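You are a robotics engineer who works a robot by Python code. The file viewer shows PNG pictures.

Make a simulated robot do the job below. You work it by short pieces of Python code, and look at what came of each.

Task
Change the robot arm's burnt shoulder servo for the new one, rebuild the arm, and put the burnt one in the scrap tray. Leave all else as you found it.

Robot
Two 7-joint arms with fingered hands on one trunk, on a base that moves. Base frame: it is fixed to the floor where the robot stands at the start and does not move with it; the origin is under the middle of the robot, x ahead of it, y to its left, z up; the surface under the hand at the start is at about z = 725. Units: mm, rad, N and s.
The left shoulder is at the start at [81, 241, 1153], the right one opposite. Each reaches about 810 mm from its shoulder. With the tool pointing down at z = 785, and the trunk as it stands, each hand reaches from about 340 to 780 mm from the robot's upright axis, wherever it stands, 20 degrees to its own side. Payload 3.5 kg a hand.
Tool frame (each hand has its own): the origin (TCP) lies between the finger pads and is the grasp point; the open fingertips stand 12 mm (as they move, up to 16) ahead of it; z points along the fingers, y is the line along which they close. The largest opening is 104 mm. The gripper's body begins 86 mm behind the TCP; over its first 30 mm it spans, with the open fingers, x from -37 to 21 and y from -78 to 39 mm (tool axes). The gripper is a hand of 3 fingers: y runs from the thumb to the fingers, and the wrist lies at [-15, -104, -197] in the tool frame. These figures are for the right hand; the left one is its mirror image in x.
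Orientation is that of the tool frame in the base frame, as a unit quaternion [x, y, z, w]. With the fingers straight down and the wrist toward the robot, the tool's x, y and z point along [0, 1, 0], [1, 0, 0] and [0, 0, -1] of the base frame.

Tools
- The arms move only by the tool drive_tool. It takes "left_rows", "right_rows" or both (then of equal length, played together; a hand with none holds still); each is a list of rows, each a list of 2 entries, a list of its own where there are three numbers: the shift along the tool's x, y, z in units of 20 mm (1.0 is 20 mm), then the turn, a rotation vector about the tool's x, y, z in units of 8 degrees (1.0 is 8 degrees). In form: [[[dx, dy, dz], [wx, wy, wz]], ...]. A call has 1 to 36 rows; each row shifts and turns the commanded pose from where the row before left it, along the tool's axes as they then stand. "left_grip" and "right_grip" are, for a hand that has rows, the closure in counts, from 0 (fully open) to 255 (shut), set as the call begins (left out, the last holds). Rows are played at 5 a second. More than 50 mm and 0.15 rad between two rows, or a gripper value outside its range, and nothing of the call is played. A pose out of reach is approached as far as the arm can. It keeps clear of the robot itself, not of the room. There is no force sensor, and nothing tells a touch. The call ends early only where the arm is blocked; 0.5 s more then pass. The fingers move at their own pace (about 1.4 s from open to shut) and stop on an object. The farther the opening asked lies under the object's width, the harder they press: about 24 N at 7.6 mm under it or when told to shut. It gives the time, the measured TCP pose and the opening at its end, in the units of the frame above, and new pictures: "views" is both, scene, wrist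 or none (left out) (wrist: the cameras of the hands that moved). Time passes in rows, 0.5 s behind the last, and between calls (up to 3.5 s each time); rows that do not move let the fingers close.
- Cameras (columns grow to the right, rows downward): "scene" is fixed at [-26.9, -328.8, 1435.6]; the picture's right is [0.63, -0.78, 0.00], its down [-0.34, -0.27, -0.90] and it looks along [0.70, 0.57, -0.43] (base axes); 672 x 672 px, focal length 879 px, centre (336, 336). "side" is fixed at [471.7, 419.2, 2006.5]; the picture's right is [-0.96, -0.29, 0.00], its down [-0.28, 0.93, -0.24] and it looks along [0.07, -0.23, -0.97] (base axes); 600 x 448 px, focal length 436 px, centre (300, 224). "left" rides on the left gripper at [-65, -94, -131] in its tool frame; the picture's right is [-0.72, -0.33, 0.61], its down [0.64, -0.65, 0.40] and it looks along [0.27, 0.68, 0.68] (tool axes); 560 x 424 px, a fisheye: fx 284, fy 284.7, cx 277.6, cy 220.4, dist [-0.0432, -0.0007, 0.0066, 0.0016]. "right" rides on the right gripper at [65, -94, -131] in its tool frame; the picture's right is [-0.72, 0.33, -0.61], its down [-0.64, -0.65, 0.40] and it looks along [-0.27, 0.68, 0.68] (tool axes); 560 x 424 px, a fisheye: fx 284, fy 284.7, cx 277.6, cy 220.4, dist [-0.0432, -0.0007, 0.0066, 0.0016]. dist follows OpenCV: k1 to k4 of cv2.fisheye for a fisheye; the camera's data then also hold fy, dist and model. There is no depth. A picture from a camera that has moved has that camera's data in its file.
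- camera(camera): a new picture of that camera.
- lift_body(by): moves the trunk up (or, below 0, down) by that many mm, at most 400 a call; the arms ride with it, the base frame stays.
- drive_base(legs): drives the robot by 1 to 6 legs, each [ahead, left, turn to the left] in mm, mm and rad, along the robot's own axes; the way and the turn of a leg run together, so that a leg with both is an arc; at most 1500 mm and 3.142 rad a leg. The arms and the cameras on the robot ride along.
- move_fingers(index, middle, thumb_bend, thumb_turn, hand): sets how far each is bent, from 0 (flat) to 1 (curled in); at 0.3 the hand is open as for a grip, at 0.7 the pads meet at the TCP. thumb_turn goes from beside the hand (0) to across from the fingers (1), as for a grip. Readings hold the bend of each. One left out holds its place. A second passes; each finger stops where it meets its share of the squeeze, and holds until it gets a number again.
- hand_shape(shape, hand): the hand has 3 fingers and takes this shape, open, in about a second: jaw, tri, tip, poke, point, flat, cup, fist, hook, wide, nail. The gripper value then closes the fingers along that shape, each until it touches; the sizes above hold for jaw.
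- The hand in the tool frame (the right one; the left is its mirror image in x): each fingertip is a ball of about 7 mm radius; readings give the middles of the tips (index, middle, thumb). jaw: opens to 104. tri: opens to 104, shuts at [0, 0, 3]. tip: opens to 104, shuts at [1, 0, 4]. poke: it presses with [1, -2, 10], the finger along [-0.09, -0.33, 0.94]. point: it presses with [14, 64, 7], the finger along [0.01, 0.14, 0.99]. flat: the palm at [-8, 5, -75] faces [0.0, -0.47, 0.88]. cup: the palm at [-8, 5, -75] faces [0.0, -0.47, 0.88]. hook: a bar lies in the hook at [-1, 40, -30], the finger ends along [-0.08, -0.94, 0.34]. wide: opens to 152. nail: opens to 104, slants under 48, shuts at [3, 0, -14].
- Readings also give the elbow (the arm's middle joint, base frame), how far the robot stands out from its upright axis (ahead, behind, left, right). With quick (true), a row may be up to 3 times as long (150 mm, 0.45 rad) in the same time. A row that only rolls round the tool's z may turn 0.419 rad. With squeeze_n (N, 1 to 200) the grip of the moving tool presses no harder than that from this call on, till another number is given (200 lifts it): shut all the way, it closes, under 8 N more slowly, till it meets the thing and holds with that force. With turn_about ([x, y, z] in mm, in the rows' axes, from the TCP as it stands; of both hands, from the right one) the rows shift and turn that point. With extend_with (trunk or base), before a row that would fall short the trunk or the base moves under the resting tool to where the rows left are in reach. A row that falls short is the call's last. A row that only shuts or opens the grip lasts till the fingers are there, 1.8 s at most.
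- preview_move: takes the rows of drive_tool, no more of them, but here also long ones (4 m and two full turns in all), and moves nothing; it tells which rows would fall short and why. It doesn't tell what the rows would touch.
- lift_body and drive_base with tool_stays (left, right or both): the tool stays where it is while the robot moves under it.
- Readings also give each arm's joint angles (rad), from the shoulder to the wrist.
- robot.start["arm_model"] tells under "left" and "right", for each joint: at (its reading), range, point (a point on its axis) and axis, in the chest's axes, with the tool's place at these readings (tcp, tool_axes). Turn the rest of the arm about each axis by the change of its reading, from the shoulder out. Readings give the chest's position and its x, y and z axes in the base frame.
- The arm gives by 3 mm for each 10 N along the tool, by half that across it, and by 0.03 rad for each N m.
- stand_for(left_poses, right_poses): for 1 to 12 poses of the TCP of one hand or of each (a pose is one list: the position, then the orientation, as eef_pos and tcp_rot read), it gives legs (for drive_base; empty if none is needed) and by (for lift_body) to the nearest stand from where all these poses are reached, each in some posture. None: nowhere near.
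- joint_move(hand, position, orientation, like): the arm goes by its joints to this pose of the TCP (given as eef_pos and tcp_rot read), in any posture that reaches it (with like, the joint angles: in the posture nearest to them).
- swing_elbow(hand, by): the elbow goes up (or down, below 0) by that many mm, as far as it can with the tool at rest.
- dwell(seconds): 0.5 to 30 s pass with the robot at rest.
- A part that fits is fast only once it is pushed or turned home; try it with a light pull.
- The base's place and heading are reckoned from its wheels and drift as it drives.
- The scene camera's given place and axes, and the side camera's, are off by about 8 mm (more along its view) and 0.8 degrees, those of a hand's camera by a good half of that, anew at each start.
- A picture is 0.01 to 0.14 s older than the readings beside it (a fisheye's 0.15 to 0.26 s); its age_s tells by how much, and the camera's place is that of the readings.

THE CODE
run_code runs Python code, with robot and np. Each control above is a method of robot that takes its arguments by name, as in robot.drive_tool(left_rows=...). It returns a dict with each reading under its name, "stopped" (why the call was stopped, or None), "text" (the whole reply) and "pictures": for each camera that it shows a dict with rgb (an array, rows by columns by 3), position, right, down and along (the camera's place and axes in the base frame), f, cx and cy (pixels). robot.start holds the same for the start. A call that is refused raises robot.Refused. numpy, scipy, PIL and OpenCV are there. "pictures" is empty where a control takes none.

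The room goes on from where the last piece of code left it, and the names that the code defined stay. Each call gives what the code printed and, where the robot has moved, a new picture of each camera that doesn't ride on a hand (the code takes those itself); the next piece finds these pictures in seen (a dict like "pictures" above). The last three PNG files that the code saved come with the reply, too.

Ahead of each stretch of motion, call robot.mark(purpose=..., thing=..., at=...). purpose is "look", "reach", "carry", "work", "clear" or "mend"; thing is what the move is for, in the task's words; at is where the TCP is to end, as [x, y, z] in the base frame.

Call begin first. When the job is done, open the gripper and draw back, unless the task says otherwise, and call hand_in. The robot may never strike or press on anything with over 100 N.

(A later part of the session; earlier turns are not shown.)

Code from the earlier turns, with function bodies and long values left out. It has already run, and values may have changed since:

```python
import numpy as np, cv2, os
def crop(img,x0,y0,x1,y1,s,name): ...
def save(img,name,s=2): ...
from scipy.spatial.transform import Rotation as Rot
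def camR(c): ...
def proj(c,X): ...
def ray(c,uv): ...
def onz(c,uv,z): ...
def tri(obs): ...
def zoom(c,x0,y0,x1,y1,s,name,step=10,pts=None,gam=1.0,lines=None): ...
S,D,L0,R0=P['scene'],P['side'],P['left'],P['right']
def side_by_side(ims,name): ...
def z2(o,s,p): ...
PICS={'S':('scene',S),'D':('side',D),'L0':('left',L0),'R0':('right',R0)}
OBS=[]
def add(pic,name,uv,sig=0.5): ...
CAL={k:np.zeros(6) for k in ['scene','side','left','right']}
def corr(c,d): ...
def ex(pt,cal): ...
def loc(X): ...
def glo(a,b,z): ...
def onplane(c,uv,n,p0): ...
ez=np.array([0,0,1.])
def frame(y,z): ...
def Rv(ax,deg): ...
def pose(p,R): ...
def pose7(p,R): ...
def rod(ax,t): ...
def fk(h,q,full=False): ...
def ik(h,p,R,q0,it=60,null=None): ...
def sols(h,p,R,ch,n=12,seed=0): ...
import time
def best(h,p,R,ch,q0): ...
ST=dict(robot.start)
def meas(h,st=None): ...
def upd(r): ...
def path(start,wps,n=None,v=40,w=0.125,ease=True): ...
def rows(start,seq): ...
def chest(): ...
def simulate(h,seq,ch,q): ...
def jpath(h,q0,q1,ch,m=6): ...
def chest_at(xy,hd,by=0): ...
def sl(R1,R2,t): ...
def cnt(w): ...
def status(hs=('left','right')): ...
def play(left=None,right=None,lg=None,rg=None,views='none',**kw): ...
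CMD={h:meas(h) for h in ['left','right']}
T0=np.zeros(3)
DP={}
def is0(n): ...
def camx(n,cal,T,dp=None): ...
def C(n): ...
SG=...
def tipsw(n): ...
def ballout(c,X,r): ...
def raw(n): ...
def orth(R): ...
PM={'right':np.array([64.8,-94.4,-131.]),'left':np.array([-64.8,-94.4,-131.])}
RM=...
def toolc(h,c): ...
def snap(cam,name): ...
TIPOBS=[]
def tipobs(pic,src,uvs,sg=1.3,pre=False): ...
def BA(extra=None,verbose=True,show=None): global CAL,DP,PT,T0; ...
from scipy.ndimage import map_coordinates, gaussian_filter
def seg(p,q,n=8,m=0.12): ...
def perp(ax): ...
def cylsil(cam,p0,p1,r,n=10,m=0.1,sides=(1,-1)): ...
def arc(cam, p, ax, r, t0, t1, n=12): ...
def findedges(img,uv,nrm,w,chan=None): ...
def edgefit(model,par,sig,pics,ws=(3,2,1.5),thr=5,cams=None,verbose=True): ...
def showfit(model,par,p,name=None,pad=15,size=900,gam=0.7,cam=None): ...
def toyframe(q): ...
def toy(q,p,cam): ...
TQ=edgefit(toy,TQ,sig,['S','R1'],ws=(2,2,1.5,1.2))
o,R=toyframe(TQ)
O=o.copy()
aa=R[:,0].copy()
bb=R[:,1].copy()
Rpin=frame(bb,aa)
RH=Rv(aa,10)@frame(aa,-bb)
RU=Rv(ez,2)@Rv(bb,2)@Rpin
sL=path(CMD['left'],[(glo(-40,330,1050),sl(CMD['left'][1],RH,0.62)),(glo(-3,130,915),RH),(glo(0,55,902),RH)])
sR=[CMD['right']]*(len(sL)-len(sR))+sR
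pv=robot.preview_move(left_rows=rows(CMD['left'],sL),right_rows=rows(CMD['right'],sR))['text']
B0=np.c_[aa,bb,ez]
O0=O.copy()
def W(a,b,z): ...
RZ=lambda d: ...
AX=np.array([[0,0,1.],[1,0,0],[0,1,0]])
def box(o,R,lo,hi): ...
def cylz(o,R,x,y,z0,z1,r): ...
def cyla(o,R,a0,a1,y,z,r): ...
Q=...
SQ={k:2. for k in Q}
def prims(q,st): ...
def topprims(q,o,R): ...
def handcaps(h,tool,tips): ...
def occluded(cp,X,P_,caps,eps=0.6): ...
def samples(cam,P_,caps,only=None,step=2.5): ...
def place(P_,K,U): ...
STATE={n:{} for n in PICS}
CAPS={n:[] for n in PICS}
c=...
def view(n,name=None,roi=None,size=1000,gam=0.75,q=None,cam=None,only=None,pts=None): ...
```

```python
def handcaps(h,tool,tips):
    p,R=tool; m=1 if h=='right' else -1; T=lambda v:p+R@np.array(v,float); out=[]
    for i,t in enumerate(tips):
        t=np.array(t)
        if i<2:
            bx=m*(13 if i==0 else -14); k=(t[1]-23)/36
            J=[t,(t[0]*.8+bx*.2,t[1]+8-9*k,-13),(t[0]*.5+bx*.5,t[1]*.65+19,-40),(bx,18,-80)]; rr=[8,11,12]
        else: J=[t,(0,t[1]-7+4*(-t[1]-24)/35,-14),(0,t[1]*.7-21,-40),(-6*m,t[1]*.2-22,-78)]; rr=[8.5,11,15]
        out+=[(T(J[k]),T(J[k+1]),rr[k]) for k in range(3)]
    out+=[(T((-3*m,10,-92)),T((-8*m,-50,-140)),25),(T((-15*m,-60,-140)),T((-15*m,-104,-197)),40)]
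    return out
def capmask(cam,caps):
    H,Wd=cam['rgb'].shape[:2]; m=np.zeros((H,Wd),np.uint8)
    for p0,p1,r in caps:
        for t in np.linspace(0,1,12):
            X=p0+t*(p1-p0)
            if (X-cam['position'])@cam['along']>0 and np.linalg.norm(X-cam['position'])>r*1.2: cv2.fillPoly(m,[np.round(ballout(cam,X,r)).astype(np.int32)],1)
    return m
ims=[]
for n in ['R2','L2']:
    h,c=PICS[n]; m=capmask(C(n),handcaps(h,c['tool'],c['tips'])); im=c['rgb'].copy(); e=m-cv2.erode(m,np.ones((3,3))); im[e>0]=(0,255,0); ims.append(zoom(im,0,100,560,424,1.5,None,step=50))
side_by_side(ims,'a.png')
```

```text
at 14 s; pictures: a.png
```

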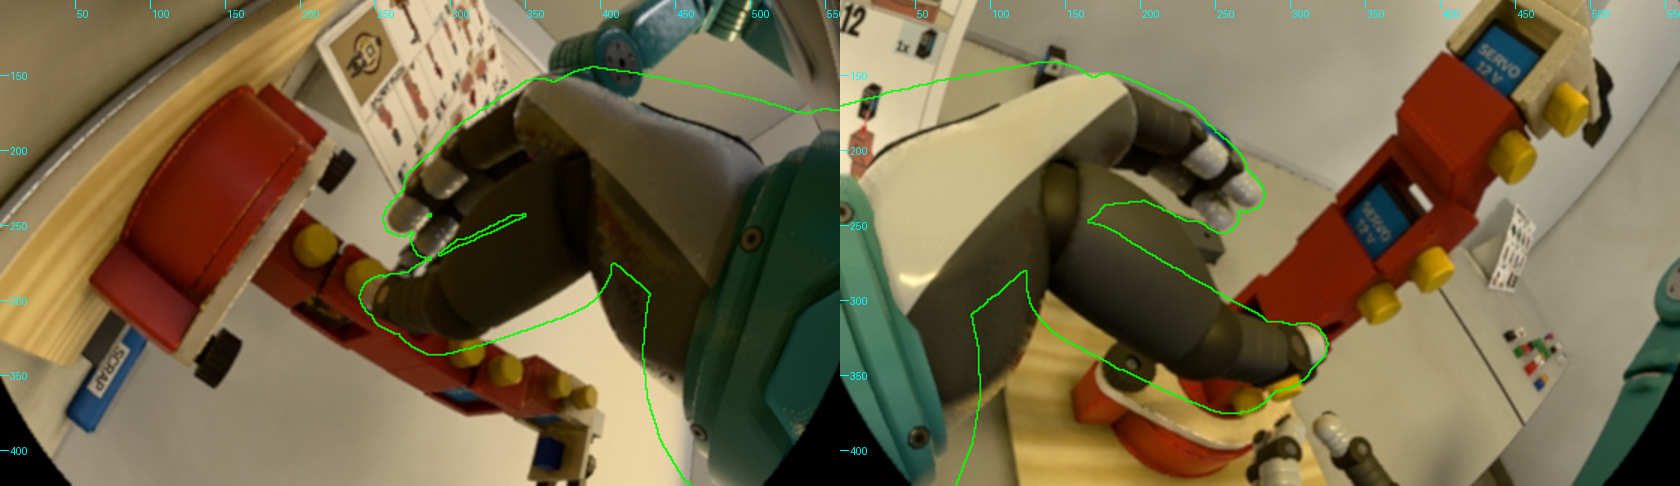

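```python
def handcaps(h,tool,tips):
    p,R=tool; m=1 if h=='right' else -1; T=lambda v:p+R@np.array(v,float); out=[]
    for i,t in enumerate(tips):
        t=np.array(t)
        if i<2:
            bx=m*(13 if i==0 else -14); k=(t[1]-23)/36
            J=[t,(t[0]*.8+bx*.2,t[1]+8-9*k,-13),(t[0]*.5+bx*.5,t[1]*.65+19,-40),(bx,18,-80)]; rr=[8,11,12]
        else: J=[t,(0,t[1]-4+2*(-t[1]-24)/35,-12),(0,t[1]*.7-14,-40),(-3*m,t[1]*.2-12,-78)]; rr=[8.5,11,16]
        out+=[(T(J[k]),T(J[k+1]),rr[k]) for k in range(3)]
    out+=[(T((-3*m,10,-92)),T((-8*m,-45,-110)),25),(T((-15*m,-60,-140)),T((-15*m,-104,-197)),40)]
    return out
def setcaps(n,other=None):
    h,c=PICS[n]; CAPS[n]=handcaps(h,c['tool'],c['tips']) if h in('left','right') else []
    for o in other or []: CAPS[n]=CAPS[n]+handcaps(PICS[o][0],PICS[o][1]['tool'],PICS[o][1]['tips'])
for n in ['R0','R1','R2','L0','L1']: setcaps(n)
setcaps('L2',['R2'])
MASK={}
def polymask(n,polys):
    m=np.zeros(PICS[n][1]['rgb'].shape[:2],np.uint8)
    for p in polys: cv2.fillPoly(m,[np.array(p,np.int32)],1)
    MASK[n]=m
polymask('S',[[(345,672),(372,640),(415,650),(560,445),(672,380),(672,672)]])
polymask('D',[[(275,270),(340,262),(600,262),(600,448),(275,448)]])
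Q.update(zwl=1000.5,zwu=1029.5,wb=14,vh=49,va=404,vb=97)
sD=np.array([.9,.9,.9,.002,.002,.002]); sT=np.array([5,5,.01]); KS=['scene','side','left','right']
IMG={}
def edgeobs(n,q,cam,w,only=None,thr=4):
    if n not in IMG: IMG[n]=gaussian_filter(PICS[n][1]['rgb'].astype(float),(0.5,0.5,0))
    K,U,uv,N=samples(cam,prims(q,STATE[n]),CAPS[n],only=only)
    if n in MASK: ok=MASK[n][uv[:,1].astype(int),uv[:,0].astype(int)]==0; K,U,uv,N=K[ok],U[ok],uv[ok],N[ok]
    off,st=findedges(IMG[n],uv,N,w); wt=np.clip((st-thr)/(2*thr),0,1)*(np.abs(off)<w); ok=wt>0
    return K[ok],U[ok],(uv+N*off[:,None])[ok],N[ok],wt[ok]
Q0=dict(Q)
def joint(epics,ws=(3,2,1.5),show=(),esig=0.8):
    global CAL,PT,T0,DP
    names=sorted({o[1] for o in OBS}); names=[n for n in names if sum(o[1]==n for o in OBS)>1]; ob=[o for o in OBS if o[1] in names]
    X0=[PT[n] if n in PT else tri([(C(o[0]),o[2]) for o in ob if o[1]==n])[0] for n in names]
    pics=sorted({o[0] for o in ob}|set(epics)); wp=[p for p in pics if PICS[p][0] in('left','right')]; ix={n:i for i,n in enumerate(names)}
    G={p:(np.array([ix[o[1]] for o in ob if o[0]==p]),np.array([o[2] for o in ob if o[0]==p]),np.array([o[3] for o in ob if o[0]==p])[:,None]) for p in {o[0] for o in ob}}
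    qk=[k for k in Q if k in SQ]; qs=np.array([SQ[k] for k in qk]); q0=np.array([Q0.get(k,Q[k]) for k in qk],float)
    n1=27+6*len(wp); n0=n1+len(qk)
    def un(x):
        q=dict(Q); q.update(zip(qk,q0+x[n1:n0]*qs))
        return {k:x[6*i:6*i+6]*SG[k] for i,k in enumerate(KS)},x[24:27]*sT,{p:x[27+6*i:33+6*i]*sD for i,p in enumerate(wp)},q,x[n0:].reshape(-1,3)
    x=np.r_[np.concatenate([CAL[k]/SG[k] for k in KS]),T0/sT,np.concatenate([DP.get(p,np.zeros(6))/sD for p in wp]),(np.array([Q[k] for k in qk])-q0)/qs,np.concatenate(X0)]
    def tipres(cal,T,dp):
        out=[]
        for p,Xw,uv,sg,pre in TIPOBS:
            own=PICS[p][0] in('left','right') and np.linalg.norm(Xw-PICS[p][1]['tool'][0])<70
            out.append((proj(camx(p,cal,T*(0 if pre else 1),None if own else dp.get(p)),Xw)[0]-uv)/(sg if own else sg*1.6))
        return out
    for w in ws:
        cal,T,dp,q,X=un(x); E={p:edgeobs(p,q,camx(p,cal,T,dp.get(p)),w) for p in epics}
        def f(x,cache={}):
            cal,T,dp,q,X=un(x); r=[x[:n0]]; cs={p:camx(p,cal,T,dp.get(p)) for p in pics}
            for p in G: r.append(((proj(cs[p],X[G[p][0]])-G[p][1])/G[p][2]).ravel())
            r+=tipres(cal,T,dp); r.append(np.array(ex({n:X[i] for n,i in ix.items()},cal)))
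            for p in epics:
                K,U,tg,N,wt=E[p]; key=(p,x[n1:n0].tobytes())
                if key not in cache: cache[key]=place(prims(q,STATE[p]),K,U)
                r.append(((proj(cs[p],cache[key])-tg)*N).sum(1)*wt/esig)
            return np.concatenate(r)
        cache={}
        for it in range(2):
            r0=f(x,cache); J=np.array([(f(x+1e-3*e,cache)-r0)/1e-3 for e in np.eye(len(x))]).T; dx=np.zeros(len(x))
            for k in range(6):
                rr=r0+J@dx; wt=1/(1+(rr/1.5)**2); wt[:n0]=1; H=J.T@(J*wt[:,None]); dx=-np.linalg.solve(H,J.T@(wt*r0))
            x=x+dx
            if w!=ws[0]: break
    CAL,T0,DP_,q,X=un(x); DP.update(DP_); Q.update(q); PT={n:X[i] for n,i in ix.items()}; sd=np.sqrt(np.diag(np.linalg.inv(H)))
    for i,k in enumerate(KS): print(k,CAL[k][:3],np.degrees(CAL[k][3:]),'sd',sd[6*i:6*i+3]*SG[k][:3])
    print('T0',T0[:2],np.degrees(T0[2]))
    print('tips',[(o[0],(r*o[3]).round(1).tolist()) for o,r in zip(TIPOBS,tipres(CAL,T0,DP))])
    print('DP',{p:(d[:3].round(1).tolist(),np.degrees(d[3:]).round(2).tolist()) for p,d in DP_.items()})
    print({k:'%.1f±%.1f'%(Q[k],s) for k,s in zip(qk,sd[n1:n0]*qs)})
    for n in show: print(n,loc(PT[n]),sd[n0+3*ix[n]:n0+3*ix[n]+3])
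def truetool(n):
    h,c=PICS[n]; cam=C(n); Rc=RM[h]@Rot.from_rotvec(CAL[h][3:]).as_matrix(); pc=PM[h]+RM[h]@CAL[h][:3]
    R=camR(cam)@Rc.T; return cam['position']-R@pc,R
Q0=dict(Q)
DP['R2']=np.array([-0.5,1.8,0,0,0,0.]); 
t0=time.time(); joint(['S','R1','R2','L2','D','L0','R0'],ws=(3,3,2,1.5),show=['h4','h5','h6']); print(time.time()-t0)
for n in ['R1','R2','L2']: print(n,loc(truetool(n)[0]),loc(PICS[n][1]['tool'][0]),loc(PICS[n][1]['toolr'][0]))
view('R2','a.png',roi=(0,60,420,400),size=1300); view('L2','b.png',roi=(100,110,520,424),size=1300); view('S','c.png',roi=(215,340,560,672),size=1300)
```

```text
scene [  7.5    1.91 -16.79] [-0.21 -0.01 -0.21] sd [1.36 0.85 1.48]
side [0.11 0.79 1.71] [ 0.12 -0.09  0.53] sd [2.06 2.26 1.96]
left [ 0.08 -0.47  6.81] [-0.46  0.63  0.38] sd [0.49 0.52 0.74]
right [ 3.64  1.17 -4.1 ] [-0.17 -0.2  -0.  ] sd [0.42 0.46 0.77]
T0 [-1.1  0.7] 0.17697826786081383
tips [('R0', [-0.0, -0.8]), ('R0', [0.6, -1.0]), ('R0', [1.3, -0.6]), ('L0', [0.5, -0.1]), ('L0', [0.1, -0.3]), ('L0', [-0.7, -0.2]), ('R1', [-0.6, 0.2]), ('R1', [-0.4, -0.2]), ('R1', [1.1, 2.5]), ('S1', [0.8, -0.2]), ('S1', [-0.2, 1.1]), ('S1', [-0.6, 0.3]), ('S', [-0.0, 0.0]), ('S', [0.5, -0.5]), ('S', [-0.4, -0.4])]
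DP {'L0': ([-0.1, -0.4, -0.0], [0.05, 0.02, 0.04]), 'L1': ([-0.1, 0.4, -0.1], [-0.03, -0.01, -0.02]), 'L2': ([0.4, 0.4, 0.3], [-0.12, 0.09, 0.03]), 'R0': ([-0.5, -0.3, -0.4], [0.01, -0.05, -0.06]), 'R1': ([0.2, -0.5, -0.2], [0.03, -0.0, 0.0]), 'R2': ([-0.5, 1.4, 0.3], [-0.11, -0.02, 0.08])}
{'a0': '0.1±0.6', 'b0': '0.9±0.6', 'yaw': '0.0±0.1', 'sa': '20.3±0.1', 'sb': '16.0±0.1', 'fa': '24.0±0.1', 'fb': '15.9±0.1', 'la': '19.7±0.1', 'zp': '796.1±0.4', 'zs': '828.3±0.4', 'zf': '829.3±0.4', 'zt': '871.2±0.4', 'zw': '863.0±0.4', 'wa': '16.1±0.1', 'zlo': '814.1±0.4', 'zup': '843.2±0.4', 'zel': '914.1±0.4', 'r': '8.9±0.0', 'hl': '11.4±0.1', 'ba': '-0.3±0.2', 'bb': '-0.0±0.1', 'byaw': '-0.3±0.1', 'bha': '89.7±0.2', 'bhb': '119.7±0.2', 'zb': '739.2±0.5', 'bt': '11.9±0.1', 'hr': '47.0±3.0', 'zh': '787.7±0.4', 'nb': '66.1±0.1', 'nr': '13.5±0.1', 'nz0': '800.8±0.4', 'nz1': '810.8±0.4', 'pa': '10.2±0.1', 'pb': '77.7±0.1', 'ra': '189.7±0.7', 'rb': '11.0±0.7', 'ryaw': '-1.3±0.2', 'rha': '20.2±0.2', 'rhb': '119.9±0.3', 'rz': '746.3±0.5', 'wb': '14.0±0.1', 'zwl': '999.8±0.4', 'zwu': '1028.8±0.4', 'de': '99.7±0.2', 'va': '401.0±0.9', 'vb': '98.4±0.9', 'vyaw': '2.6±0.9', 'vha': '15.6±0.3', 'vhb': '11.9±0.2', 'vh': '49.8±0.4'}
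h4 [189.25  -8.93 747.41] [1.   0.9  0.83]
h5 [188.17 -48.72 747.4 ] [1.1  1.05 0.85]
h6 [186.82 -88.84 747.4 ] [1.11 1.07 0.85]
10.725871086120605
R1 [-129.37    2.18  863.38] [-128.83    1.87  863.64] [-127.61    1.29  863.9 ]
R2 [-61.62   0.89 840.85] [-62.91   2.01 840.17] [-60.57   0.37 840.7 ]
L2 [ -1.96  56.14 904.04] [ -1.46  56.93 904.27] [ -0.57  57.73 904.1 ]
at 14 s; pictures: a.png, b.png, c.png
```

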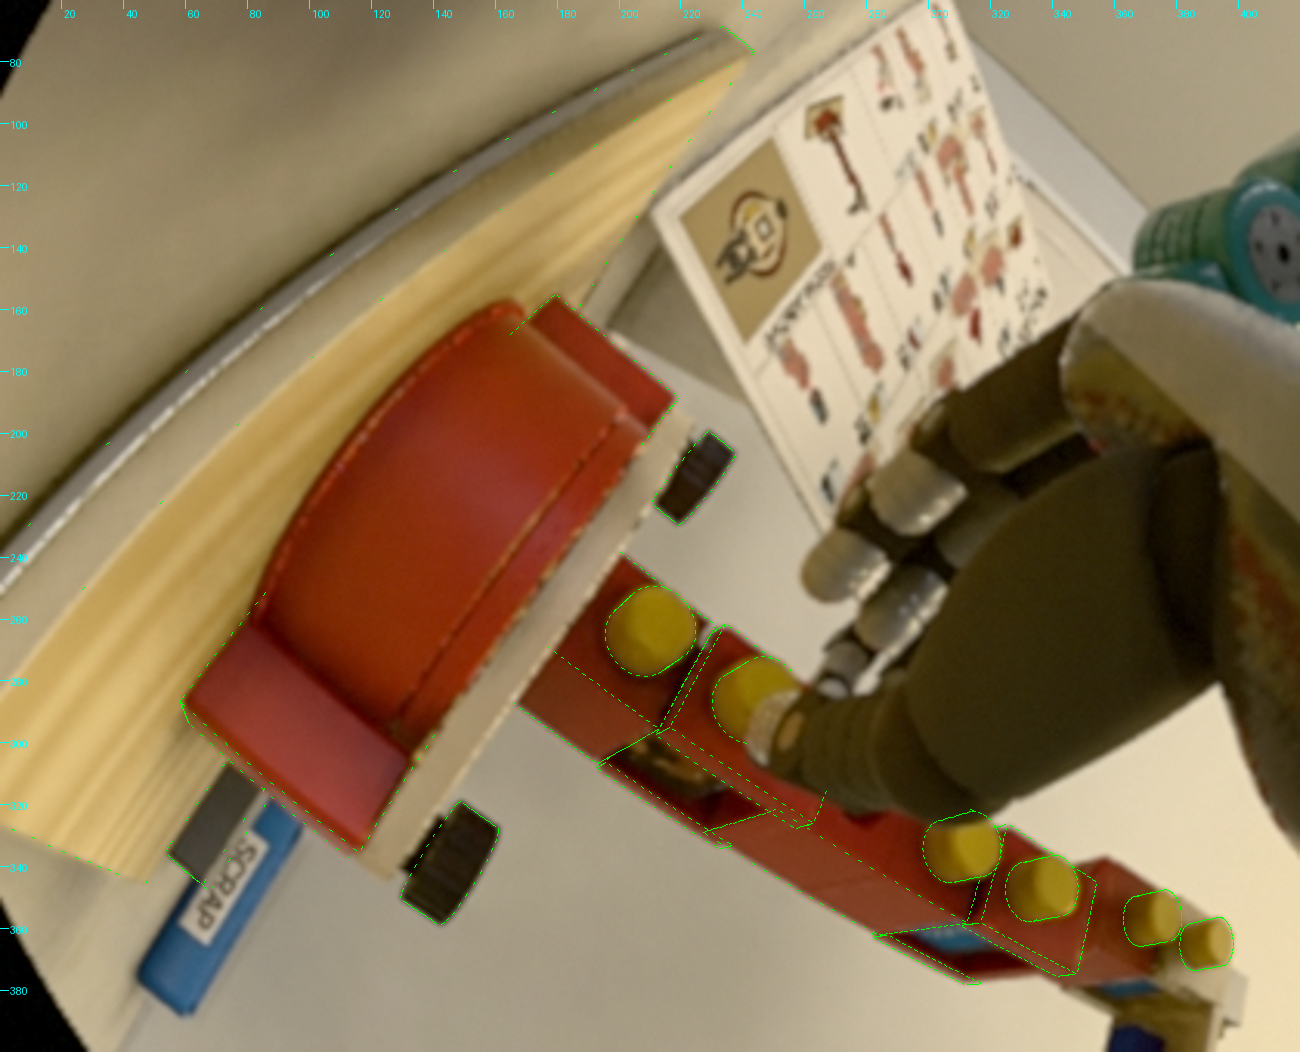

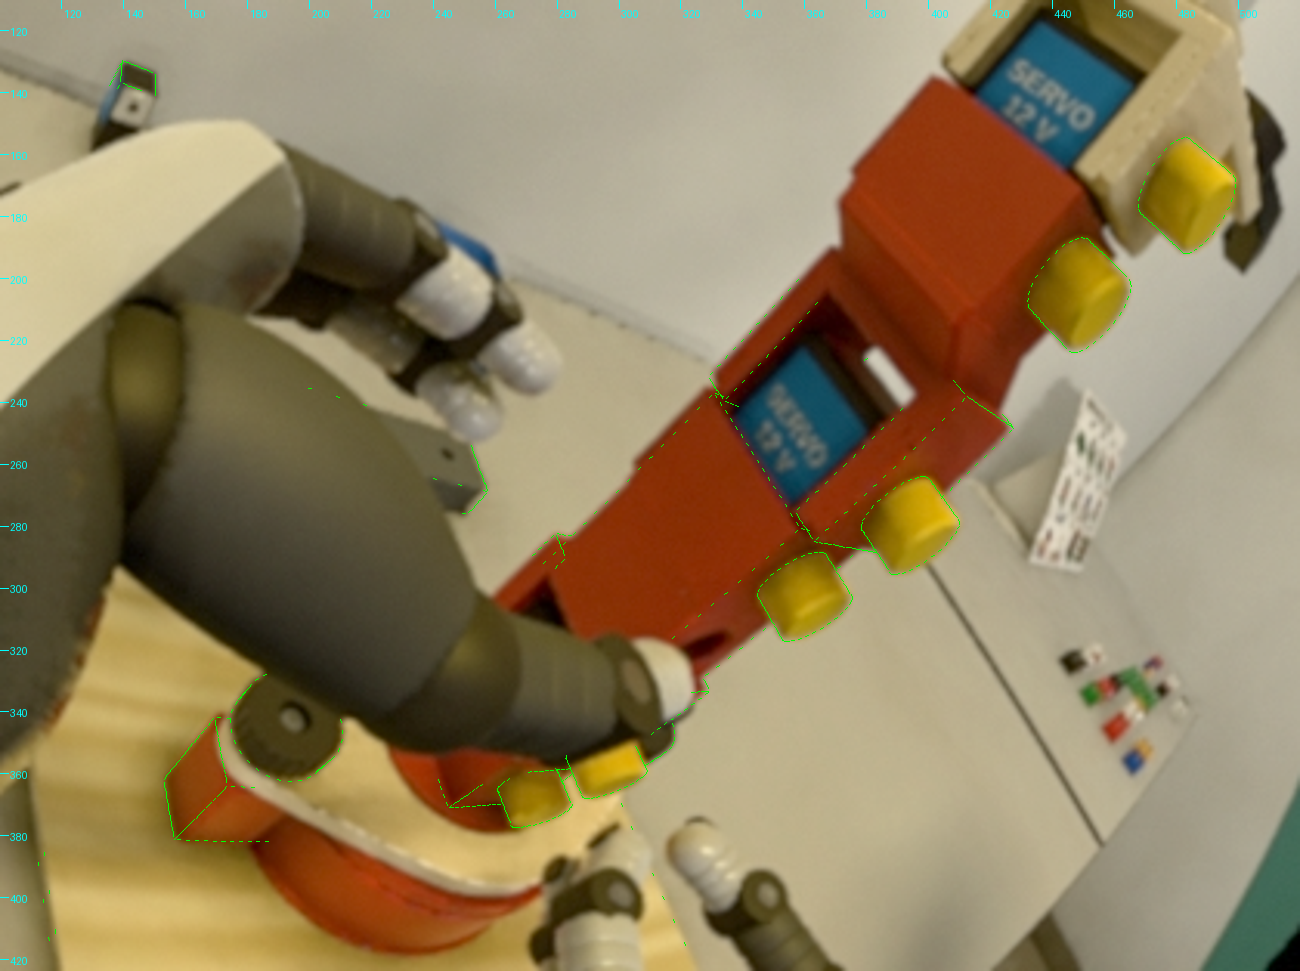

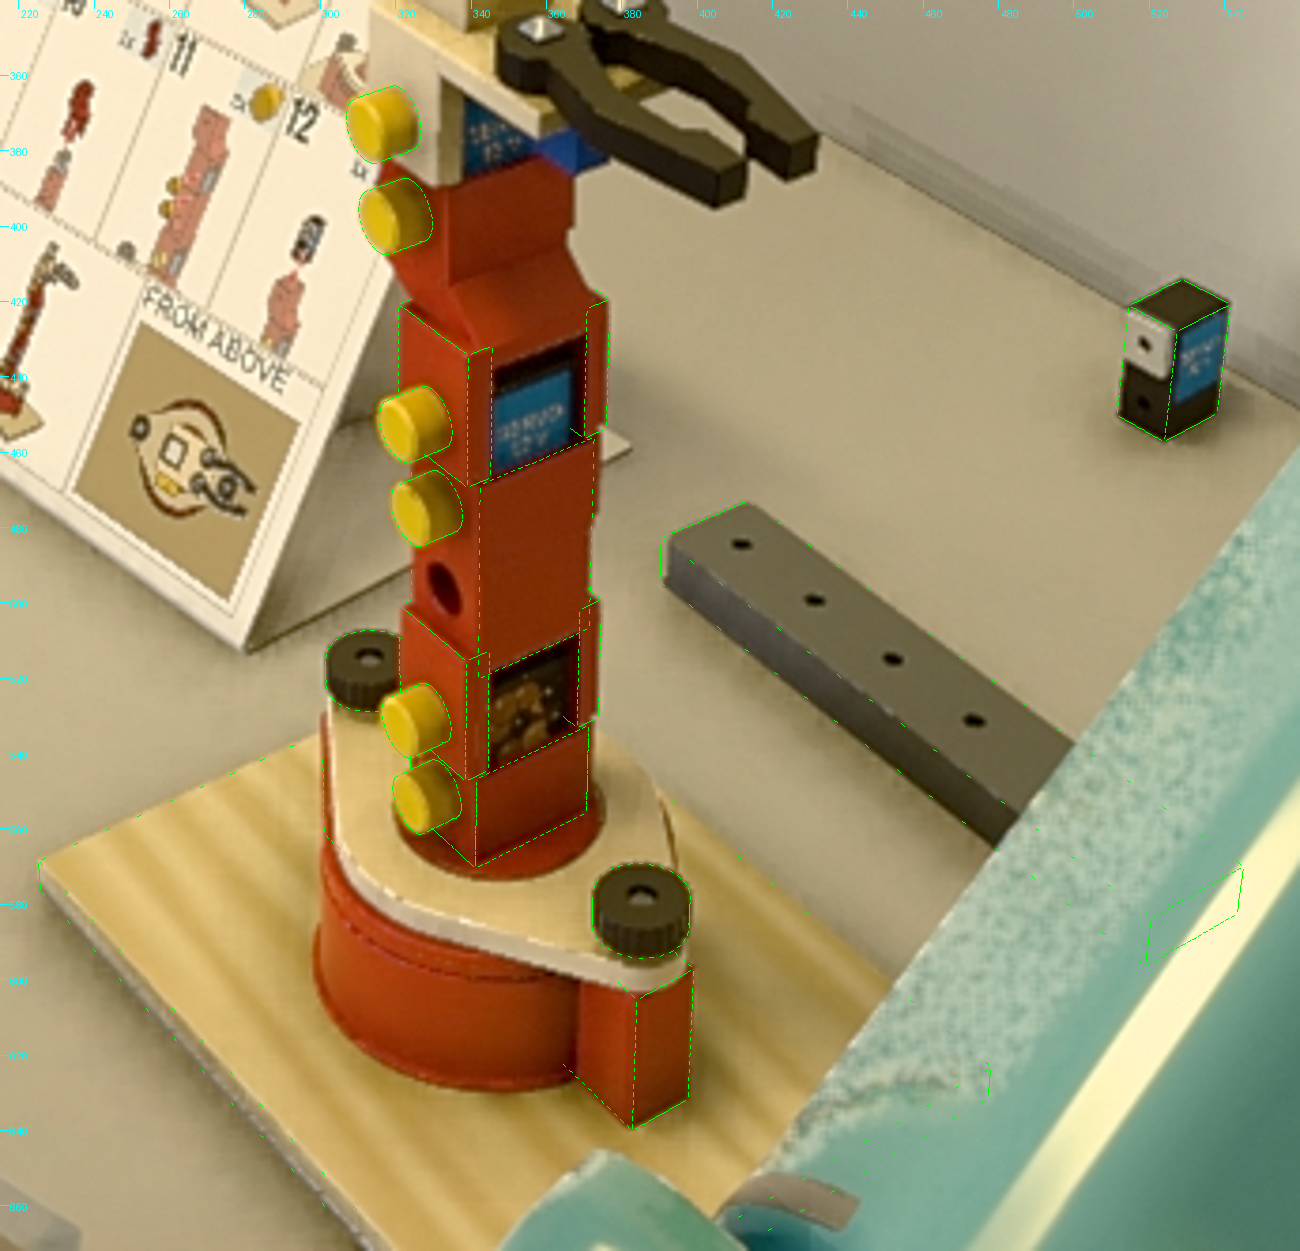

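```python
def ttips(n): p,R=truetool(n); return np.array([p+R@t for t in PICS[n][1]['tips']])
print([loc(x) for x in ttips('R2')],[loc(x) for x in ttips('L2')])
im1=zoom(C('L2'),260,340,370,424,8,None,gam=1.2,lines=[ballout(C('L2'),X,r) for X,r in zip(ttips('R2'),(6.5,6.5,7.3))])
im2=zoom(C('R2'),225,220,315,320,7,None,gam=0.7,lines=[ballout(C('R2'),X,r) for X,r in zip(ttips('R2'),(6.5,6.5,7.3))]+[ballout(C('R2'),X,r) for X,r in zip(ttips('L2'),(6.5,6.5,7.3))])
side_by_side([im1,im2],'a.png')
```

```text
[array([-58.56,  19.61, 834.27]), array([-57.7 ,  20.08, 851.45]), array([-57.58, -18.7 , 841.25])] [array([ 35.41,  50.61, 908.68]), array([ 34.93,  53.95, 892.92]), array([-40.18,  53.53, 904.04])]
at 14 s; pictures: a.png
```

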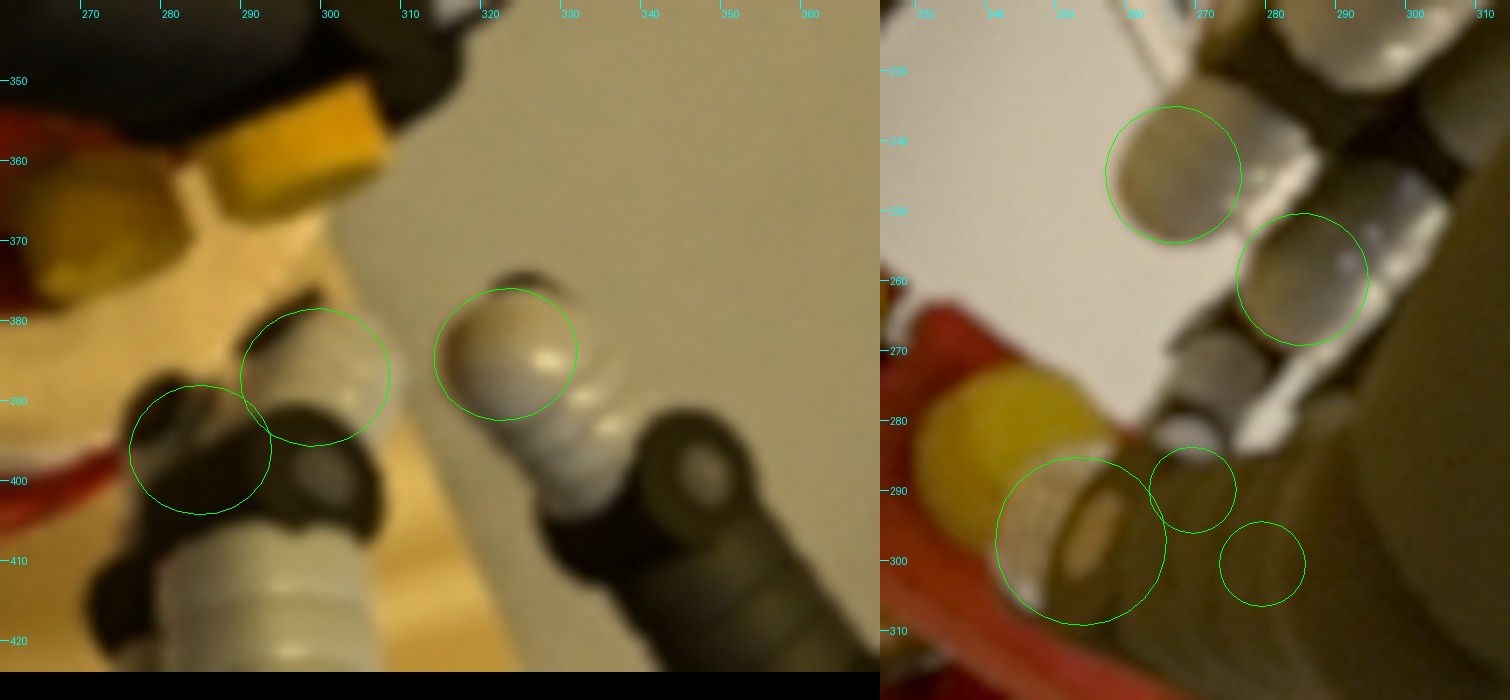

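```python
def track(n,st=None,ws=(4,2.5,1.5),free=None,only=None,other=None,prior=1.0,verbose=True,fixcam=False):
    # pose of one picture (and free model values) from its edges
    if st is not None: STATE[n]=dict(st)
    if n not in CAPS or other: setcaps(n,other)
    return multi([n],free or {},ws=ws,only=only,prior=prior,verbose=verbose,fixcam=fixcam)
def multi(ns,free,ws=(3,2,1.5),only=None,prior=1.0,verbose=True,fixcam=False,esig=0.8,pts=None):
    keys=list(free); qs=np.array([free[k] for k in keys],float); q0=np.array([Q[k] for k in keys],float)
    sd_=lambda n:(sD*prior if PICS[n][0] in('left','right') else sD*0.15)*(1e-3 if fixcam else 1)
    base={n:(DP.get(n,np.zeros(6)).copy() if fixcam else PRI.get(n,np.zeros(6))) for n in ns}
    x=np.r_[np.concatenate([(DP.get(n,base[n])-base[n])/sd_(n) for n in ns]),np.zeros(len(keys))]; m=6*len(ns)
    def un(x):
        q=dict(Q); q.update(zip(keys,q0+x[m:]*qs)); return {n:base[n]+x[6*i:6*i+6]*sd_(n) for i,n in enumerate(ns)},q
    for w in ws:
        dp,q=un(x); E={n:edgeobs(n,q,camx(n,CAL,T0,dp[n]),w,only=only) for n in ns}
        def f(x):
            dp,q=un(x); r=[x]
            for n in ns:
                K,U,tg,N,wt=E[n]; cam=camx(n,CAL,T0,dp[n]); r.append(((proj(cam,place(prims(q,STATE[n]),K,U))-tg)*N).sum(1)*wt/esig)
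                for pn,fn,uv,sg in (pts or []):
                    if pn==n: r.append((proj(cam,fn(q))[0]-uv)/sg)
            return np.concatenate(r)
        for it in range(2):
            r0=f(x); J=np.array([(f(x+1e-3*e)-r0)/1e-3 for e in np.eye(len(x))]).T; dx=np.zeros(len(x))
            for k in range(6):
                rr=r0+J@dx; wt=1/(1+(rr/1.5)**2); wt[:len(x)]=1; H=J.T@(J*wt[:,None]); dx=-np.linalg.solve(H,J.T@(wt*r0))
            x=x+dx
    dp,q=un(x); DP.update(dp); Q.update(q); sd=np.sqrt(np.diag(np.linalg.inv(H)))
    if verbose:
        for i,n in enumerate(ns):
            if PICS[n][0] in('left','right'):
                p,R=truetool(n); c=PICS[n][1]
                print(n,'TCP',loc(p),'-cmd',loc(p)-loc(c['cmd'][0]),'rot-cmd(loc)',B0.T@np.degrees(Rot.from_matrix(R@c['cmd'][1].T).as_rotvec()),'dp',dp[n][:3],'sd',sd[6*i:6*i+3]*sd_(n)[:3],'n',len(E[n][0]))
        print({k:'%.2f±%.2f'%(Q[k],s) for k,s in zip(keys,sd[m:]*qs)},'median res %.2f px'%(np.median(np.abs(rr[len(x):]))*esig))
PRI={}
def shot(cam,n,st,other=None,fit=True,**kw):
    c=snap(cam,n); STATE[n]=dict(st); setcaps(n,other); IMG.pop(n,None); DP.pop(n,None)
    if cam in('left','right'):
        PRI[n]=np.r_[camR(c).T@(c['toolr'][0]-c['tool'][0])*0.5,0,0,0]
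    if fit: track(n,**kw)
    return c
CMD['left']=truetool('L2'); CMD['right']=truetool('R2')
GL=(W(0.6,-3.6,890.5),RH); GU=(W(-35.3,0,841.4),RU)
sL=path(CMD['left'],[GL],v=20); sR=path(CMD['right'],[GU],n=len(sL)); print(len(sL))
r=play(left=sL,right=sR)
shot('right','R3',{}); shot('left','L3',{},other=['R3'])
print([loc(x) for x in ttips('R3')],[loc(x) for x in ttips('L3')])
view('R3','a.png',roi=(150,190,370,380),size=1100); view('L3','b.png',roi=(200,170,440,424),size=1100)
```

```text
6
t 15.5 stopped None
left loc [  4.16  -4.77 890.3 ] err(loc) [ 3.56 -1.17 -0.2 ] rot err deg [ 0.06 -0.03  0.12] w 61.9 tips [[-5.5, 37.4, 4.4], [10.6, 36.9, 3.9], [-0.5, -38.2, 2.8]] q [0.579, 0.019, -1.4, 1.119, 0.641, 0.192, 1.361] el [-265.  389. 1024.]
right loc [-35.41  -0.28 843.5 ] err(loc) [-0.11 -0.28  2.1 ] rot err deg [-0.15 -0.19  0.33] w 22.4 tips [[6.5, 18.6, 3.9], [-10.7, 19.1, 4.1], [-0.6, -19.7, 3.4]] q [0.541, 0.848, -2.016, 1.707, -1.573, -1.367, 0.822] el [-158. -274. 1083.]
R3 tool(cam) [-35.15   1.5  841.77] minus cmd [0.15 1.5  0.37] rot [-0.26 -0.1   0.34] minus reading [ 0.26  1.79 -1.73]
R3 TCP [-36.41   0.39 842.61] -cmd [-1.11  0.39  1.21] rot-cmd(loc) [-0.18 -0.15  0.33] dp [ 1.03  0.6  -1.4 ] sd [0.19 0.16 0.09] n 688
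{} median res 0.26 px
L3 tool(cam) [  3.3   -5.09 889.39] minus cmd [ 2.7  -1.49 -1.11] rot [-0.13 -0.04  0.15] minus reading [-0.85 -0.32 -0.91]
L3 TCP [  1.38  -4.85 889.11] -cmd [ 0.78 -1.25 -1.39] rot-cmd(loc) [-0.06 -0.01  0.25] dp [ 0.62  1.37 -1.36] sd [0.09 0.14 0.08] n 439
{} median res 0.37 px
[array([-33.48,  19.1 , 835.93]), array([-32.75,  19.69, 853.11]), array([-32.19, -19.15, 843.17])] [array([ 38.81,  -9.98, 893.78]), array([ 38.3 ,  -6.71, 878.01]), array([-36.8 ,  -7.86, 889.12])]
at 16 s; pictures: scene, side, a.png, b.png
```

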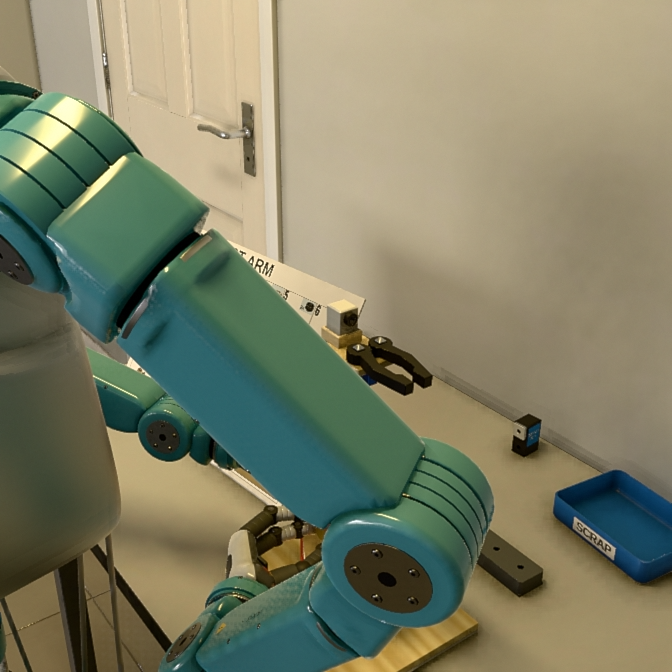

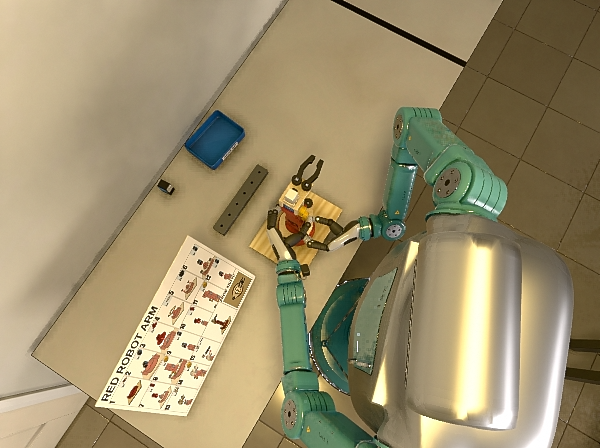

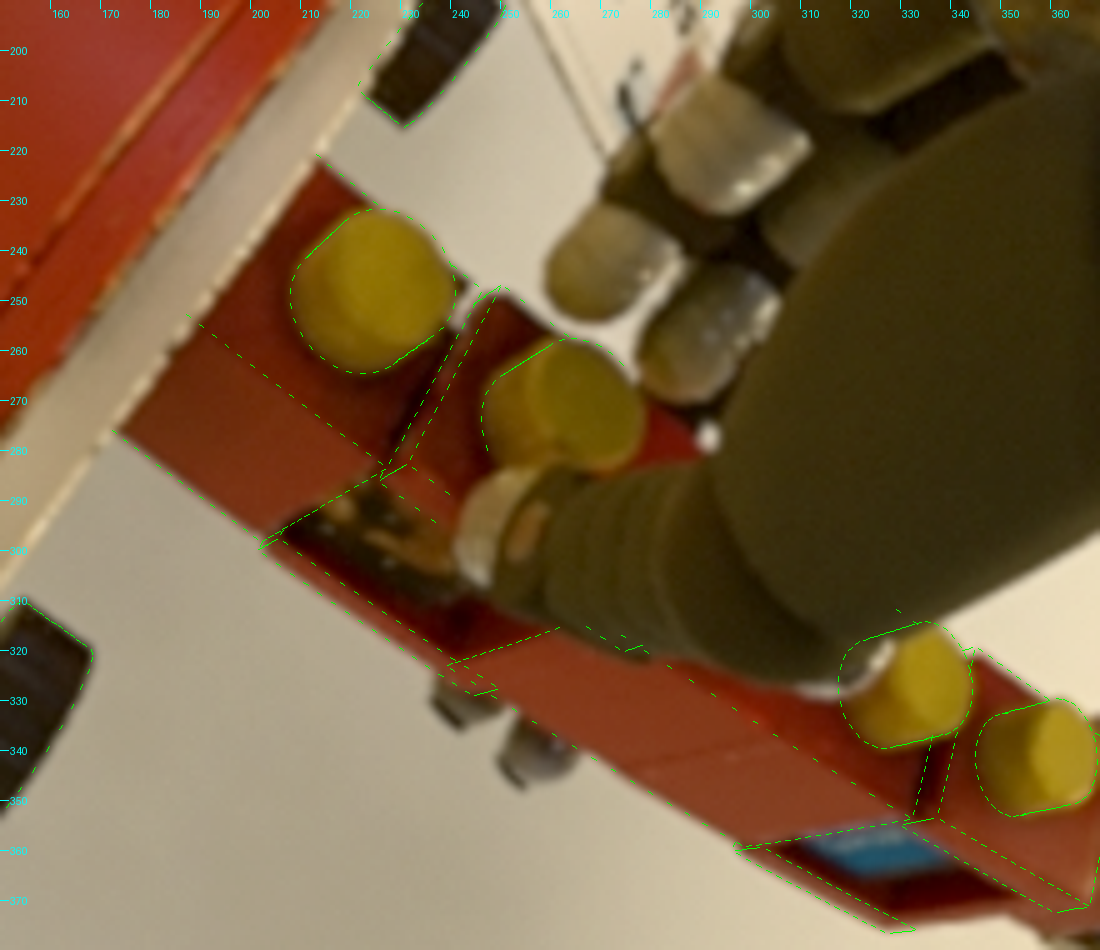

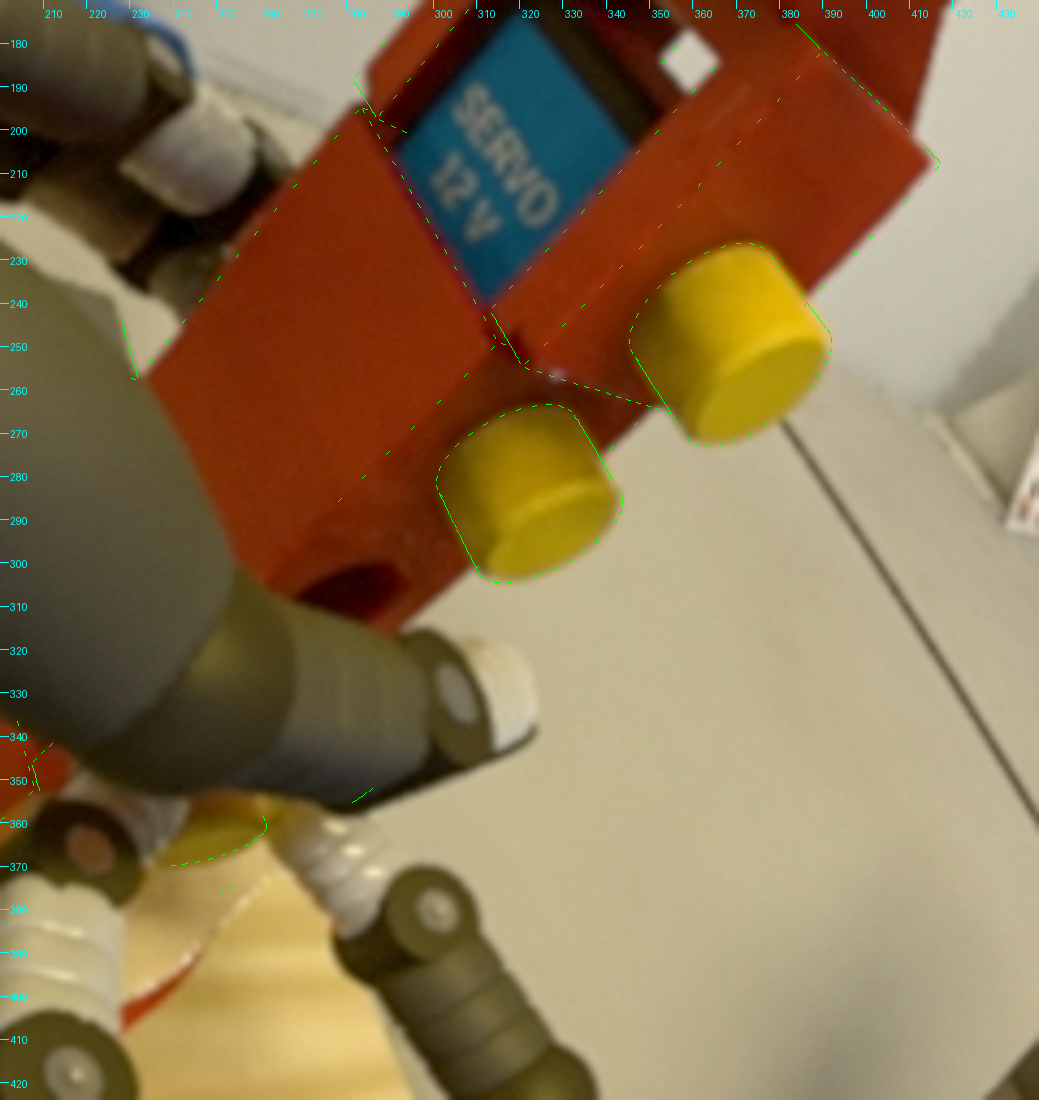

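```python
CMD['left']=truetool('L3'); CMD['right']=truetool('R3')
r=play(left=[GL]*4,right=[GU]*4,lg=255)
shot('right','R4',{}); shot('left','L4',{},other=['R4'])
print([loc(x) for x in ttips('R4')],[loc(x) for x in ttips('L4')])
view('R4','a.png',roi=(150,190,370,380),size=900); view('L4','b.png',roi=(200,170,440,424),size=900)
```

```text
t 16.8 stopped None
left loc [  1.71  -2.09 890.2 ] err(loc) [ 1.11  1.51 -0.3 ] rot err deg [ 0.06 -0.03  0.12] w 37.4 tips [[-5.4, 25.7, 3.8], [10.8, 23.6, 4.6], [0.7, -29.5, 3.0]] q [0.576, 0.03, -1.393, 1.134, 0.641, 0.183, 1.358] el [-267.  389. 1020.]
right loc [-34.32   0.31 841.4 ] err(loc) [0.98 0.31 0.  ] rot err deg [-0.24 -0.18 -0.23] w 22.4 tips [[6.5, 18.6, 3.9], [-10.7, 19.1, 4.1], [-0.6, -19.7, 3.4]] q [0.538, 0.843, -2.011, 1.703, -1.566, -1.37, 0.82] el [-158. -272. 1082.]
R4 tool(cam) [-34.35   0.16 842.15] minus cmd [0.95 0.16 0.75] rot [-0.21 -0.19 -0.15] minus reading [-0.02 -0.15  0.75]
R4 TCP [-34.     0.4  841.69] -cmd [1.3  0.4  0.29] rot-cmd(loc) [-0.16  0.06 -0.16] dp [ 0.23 -0.01  0.26] sd [0.19 0.16 0.09] n 671
{} median res 0.28 px
L4 tool(cam) [  0.6   -3.29 889.07] minus cmd [ 0.    0.31 -1.43] rot [0.09 0.04 0.13] minus reading [-1.11 -1.2  -1.13]
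L4 TCP [  2.57  -3.73 889.96] -cmd [ 1.97 -0.13 -0.54] rot-cmd(loc) [0.13 0.45 0.23] dp [ 0.69 -2.44  1.41] sd [0.11 0.15 0.08] n 400
{} median res 0.47 px
[array([-30.94,  19.09, 835.  ]), array([-30.14,  19.66, 852.18]), array([-29.95, -19.18, 842.22])] [array([ 28.32,  -8.32, 894.4 ]), array([ 26.09,  -6.26, 878.33]), array([-26.93,  -6.68, 888.97])]
at 17 s; pictures: scene, side, a.png, b.png
```

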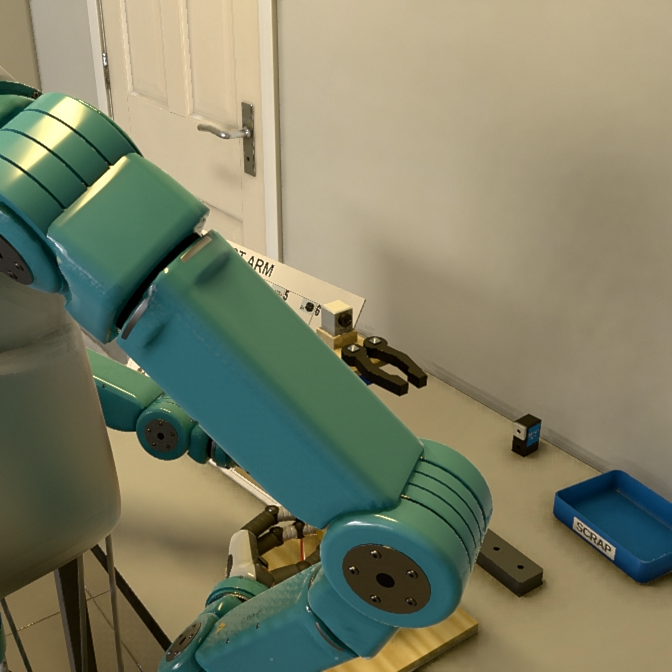

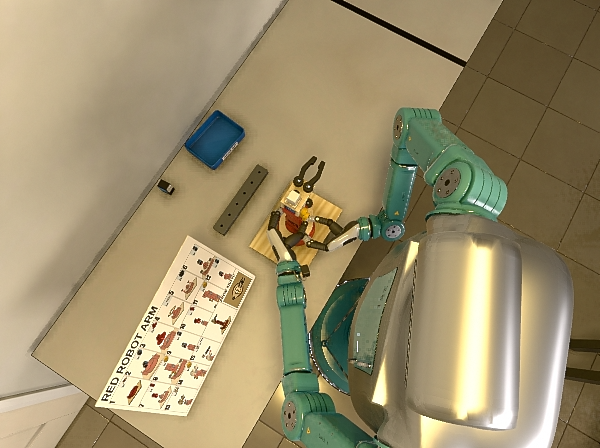

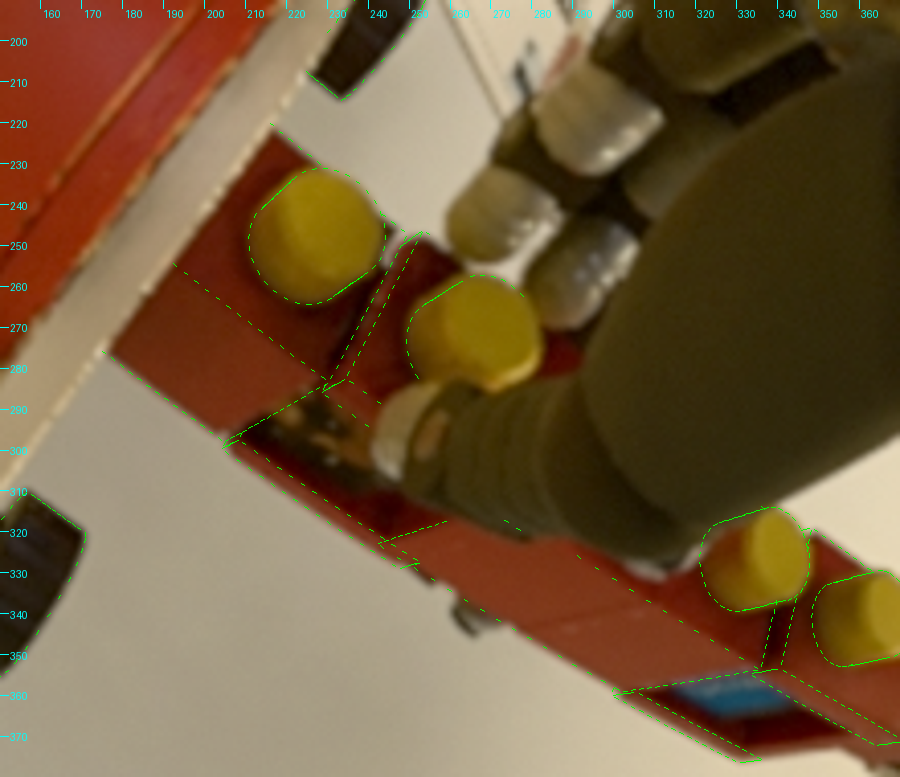

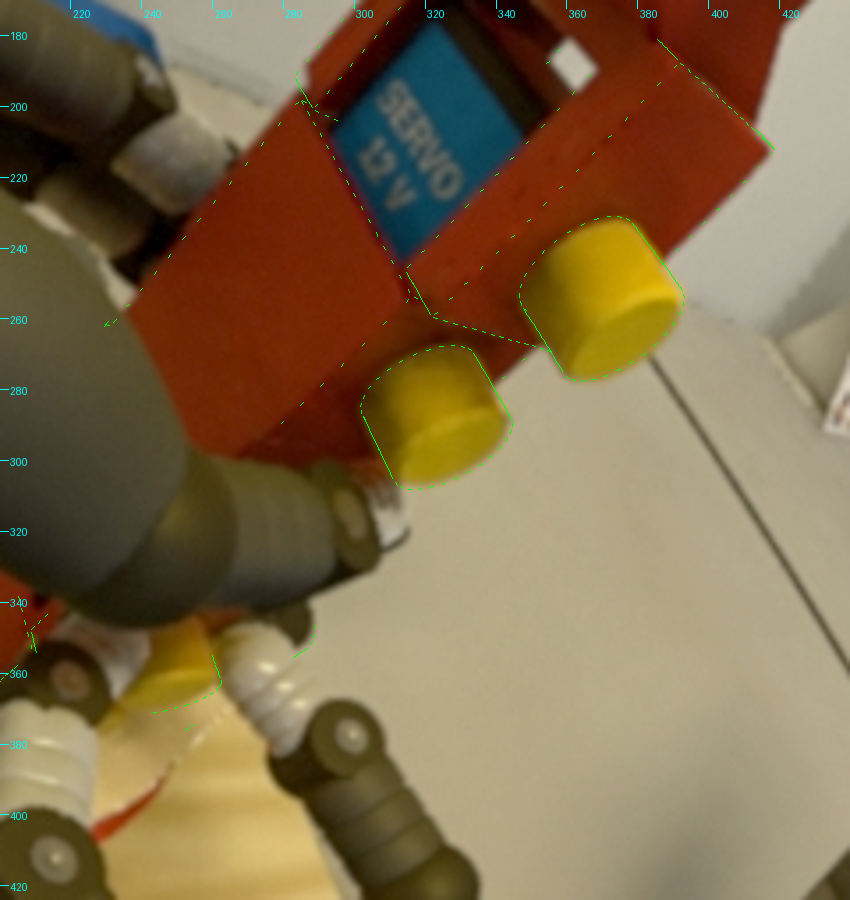

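```python
for k in ['ta','tb','tz','tra','trb','trz']: Q[k]=0.
ZREF=843.2
def topframe(q,o,R):
    Rt=R@Rot.from_rotvec(np.radians([q['tra'],q['trb'],q['trz']])).as_matrix(); pv=o+R@np.array([q['ta'],q['tb'],ZREF+q['tz']]); return pv-Rt@np.array([0,0,ZREF]),Rt
def top_free(q): return topprims(q,*topframe(q,W(q['a0'],q['b0'],0),B0@RZ(q['yaw'])))
for n in ['R4','L4']: STATE[n]=dict(top=0,extra=top_free)
multi(['R4','L4'],dict(ta=2,tb=2,tz=1,tra=2,trb=2,trz=2))
c=snap('scene','S4'); side_by_side([zoom(S,300,290,440,400,5,None),zoom(c,300,290,440,400,5,None)],'a.png')
cS=C('S')
def pivots(q):
    o,R=topframe(q,W(q['a0'],q['b0'],0),B0@RZ(q['yaw'])); o0=W(q['a0'],q['b0'],0); return [o+R@(B0.T@(PT[k]-o0)) for k in('pn','pf')]
print(proj(cS,pivots(Q)),proj(cS,[PT['pn'],PT['pf']]))
view('R4','b.png',roi=(150,190,420,400),size=1100)
```

```text
R4 TCP [-34.33   0.38 841.66] -cmd [0.97 0.38 0.26] rot-cmd(loc) [-0.17 -0.18 -0.13] dp [-0.17 -0.34  0.03] sd [0.2  0.17 0.1 ] n 670
L4 TCP [  1.53  -3.85 889.99] -cmd [ 0.93 -0.25 -0.51] rot-cmd(loc) [0.36 0.11 0.21] dp [ 1.45 -1.31  0.66] sd [0.19 0.25 0.13] n 428
{'ta': '0.58±0.15', 'tb': '0.37±0.12', 'tz': '0.45±0.13', 'tra': '0.31±0.07', 'trb': '-1.20±0.07', 'trz': '-0.07±0.13'} median res 0.32 px
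[[355.04 349.21]
 [376.86 341.27]] [[358.02 347.62]
 [379.69 340.25]]
at 17 s; pictures: a.png, b.png
```

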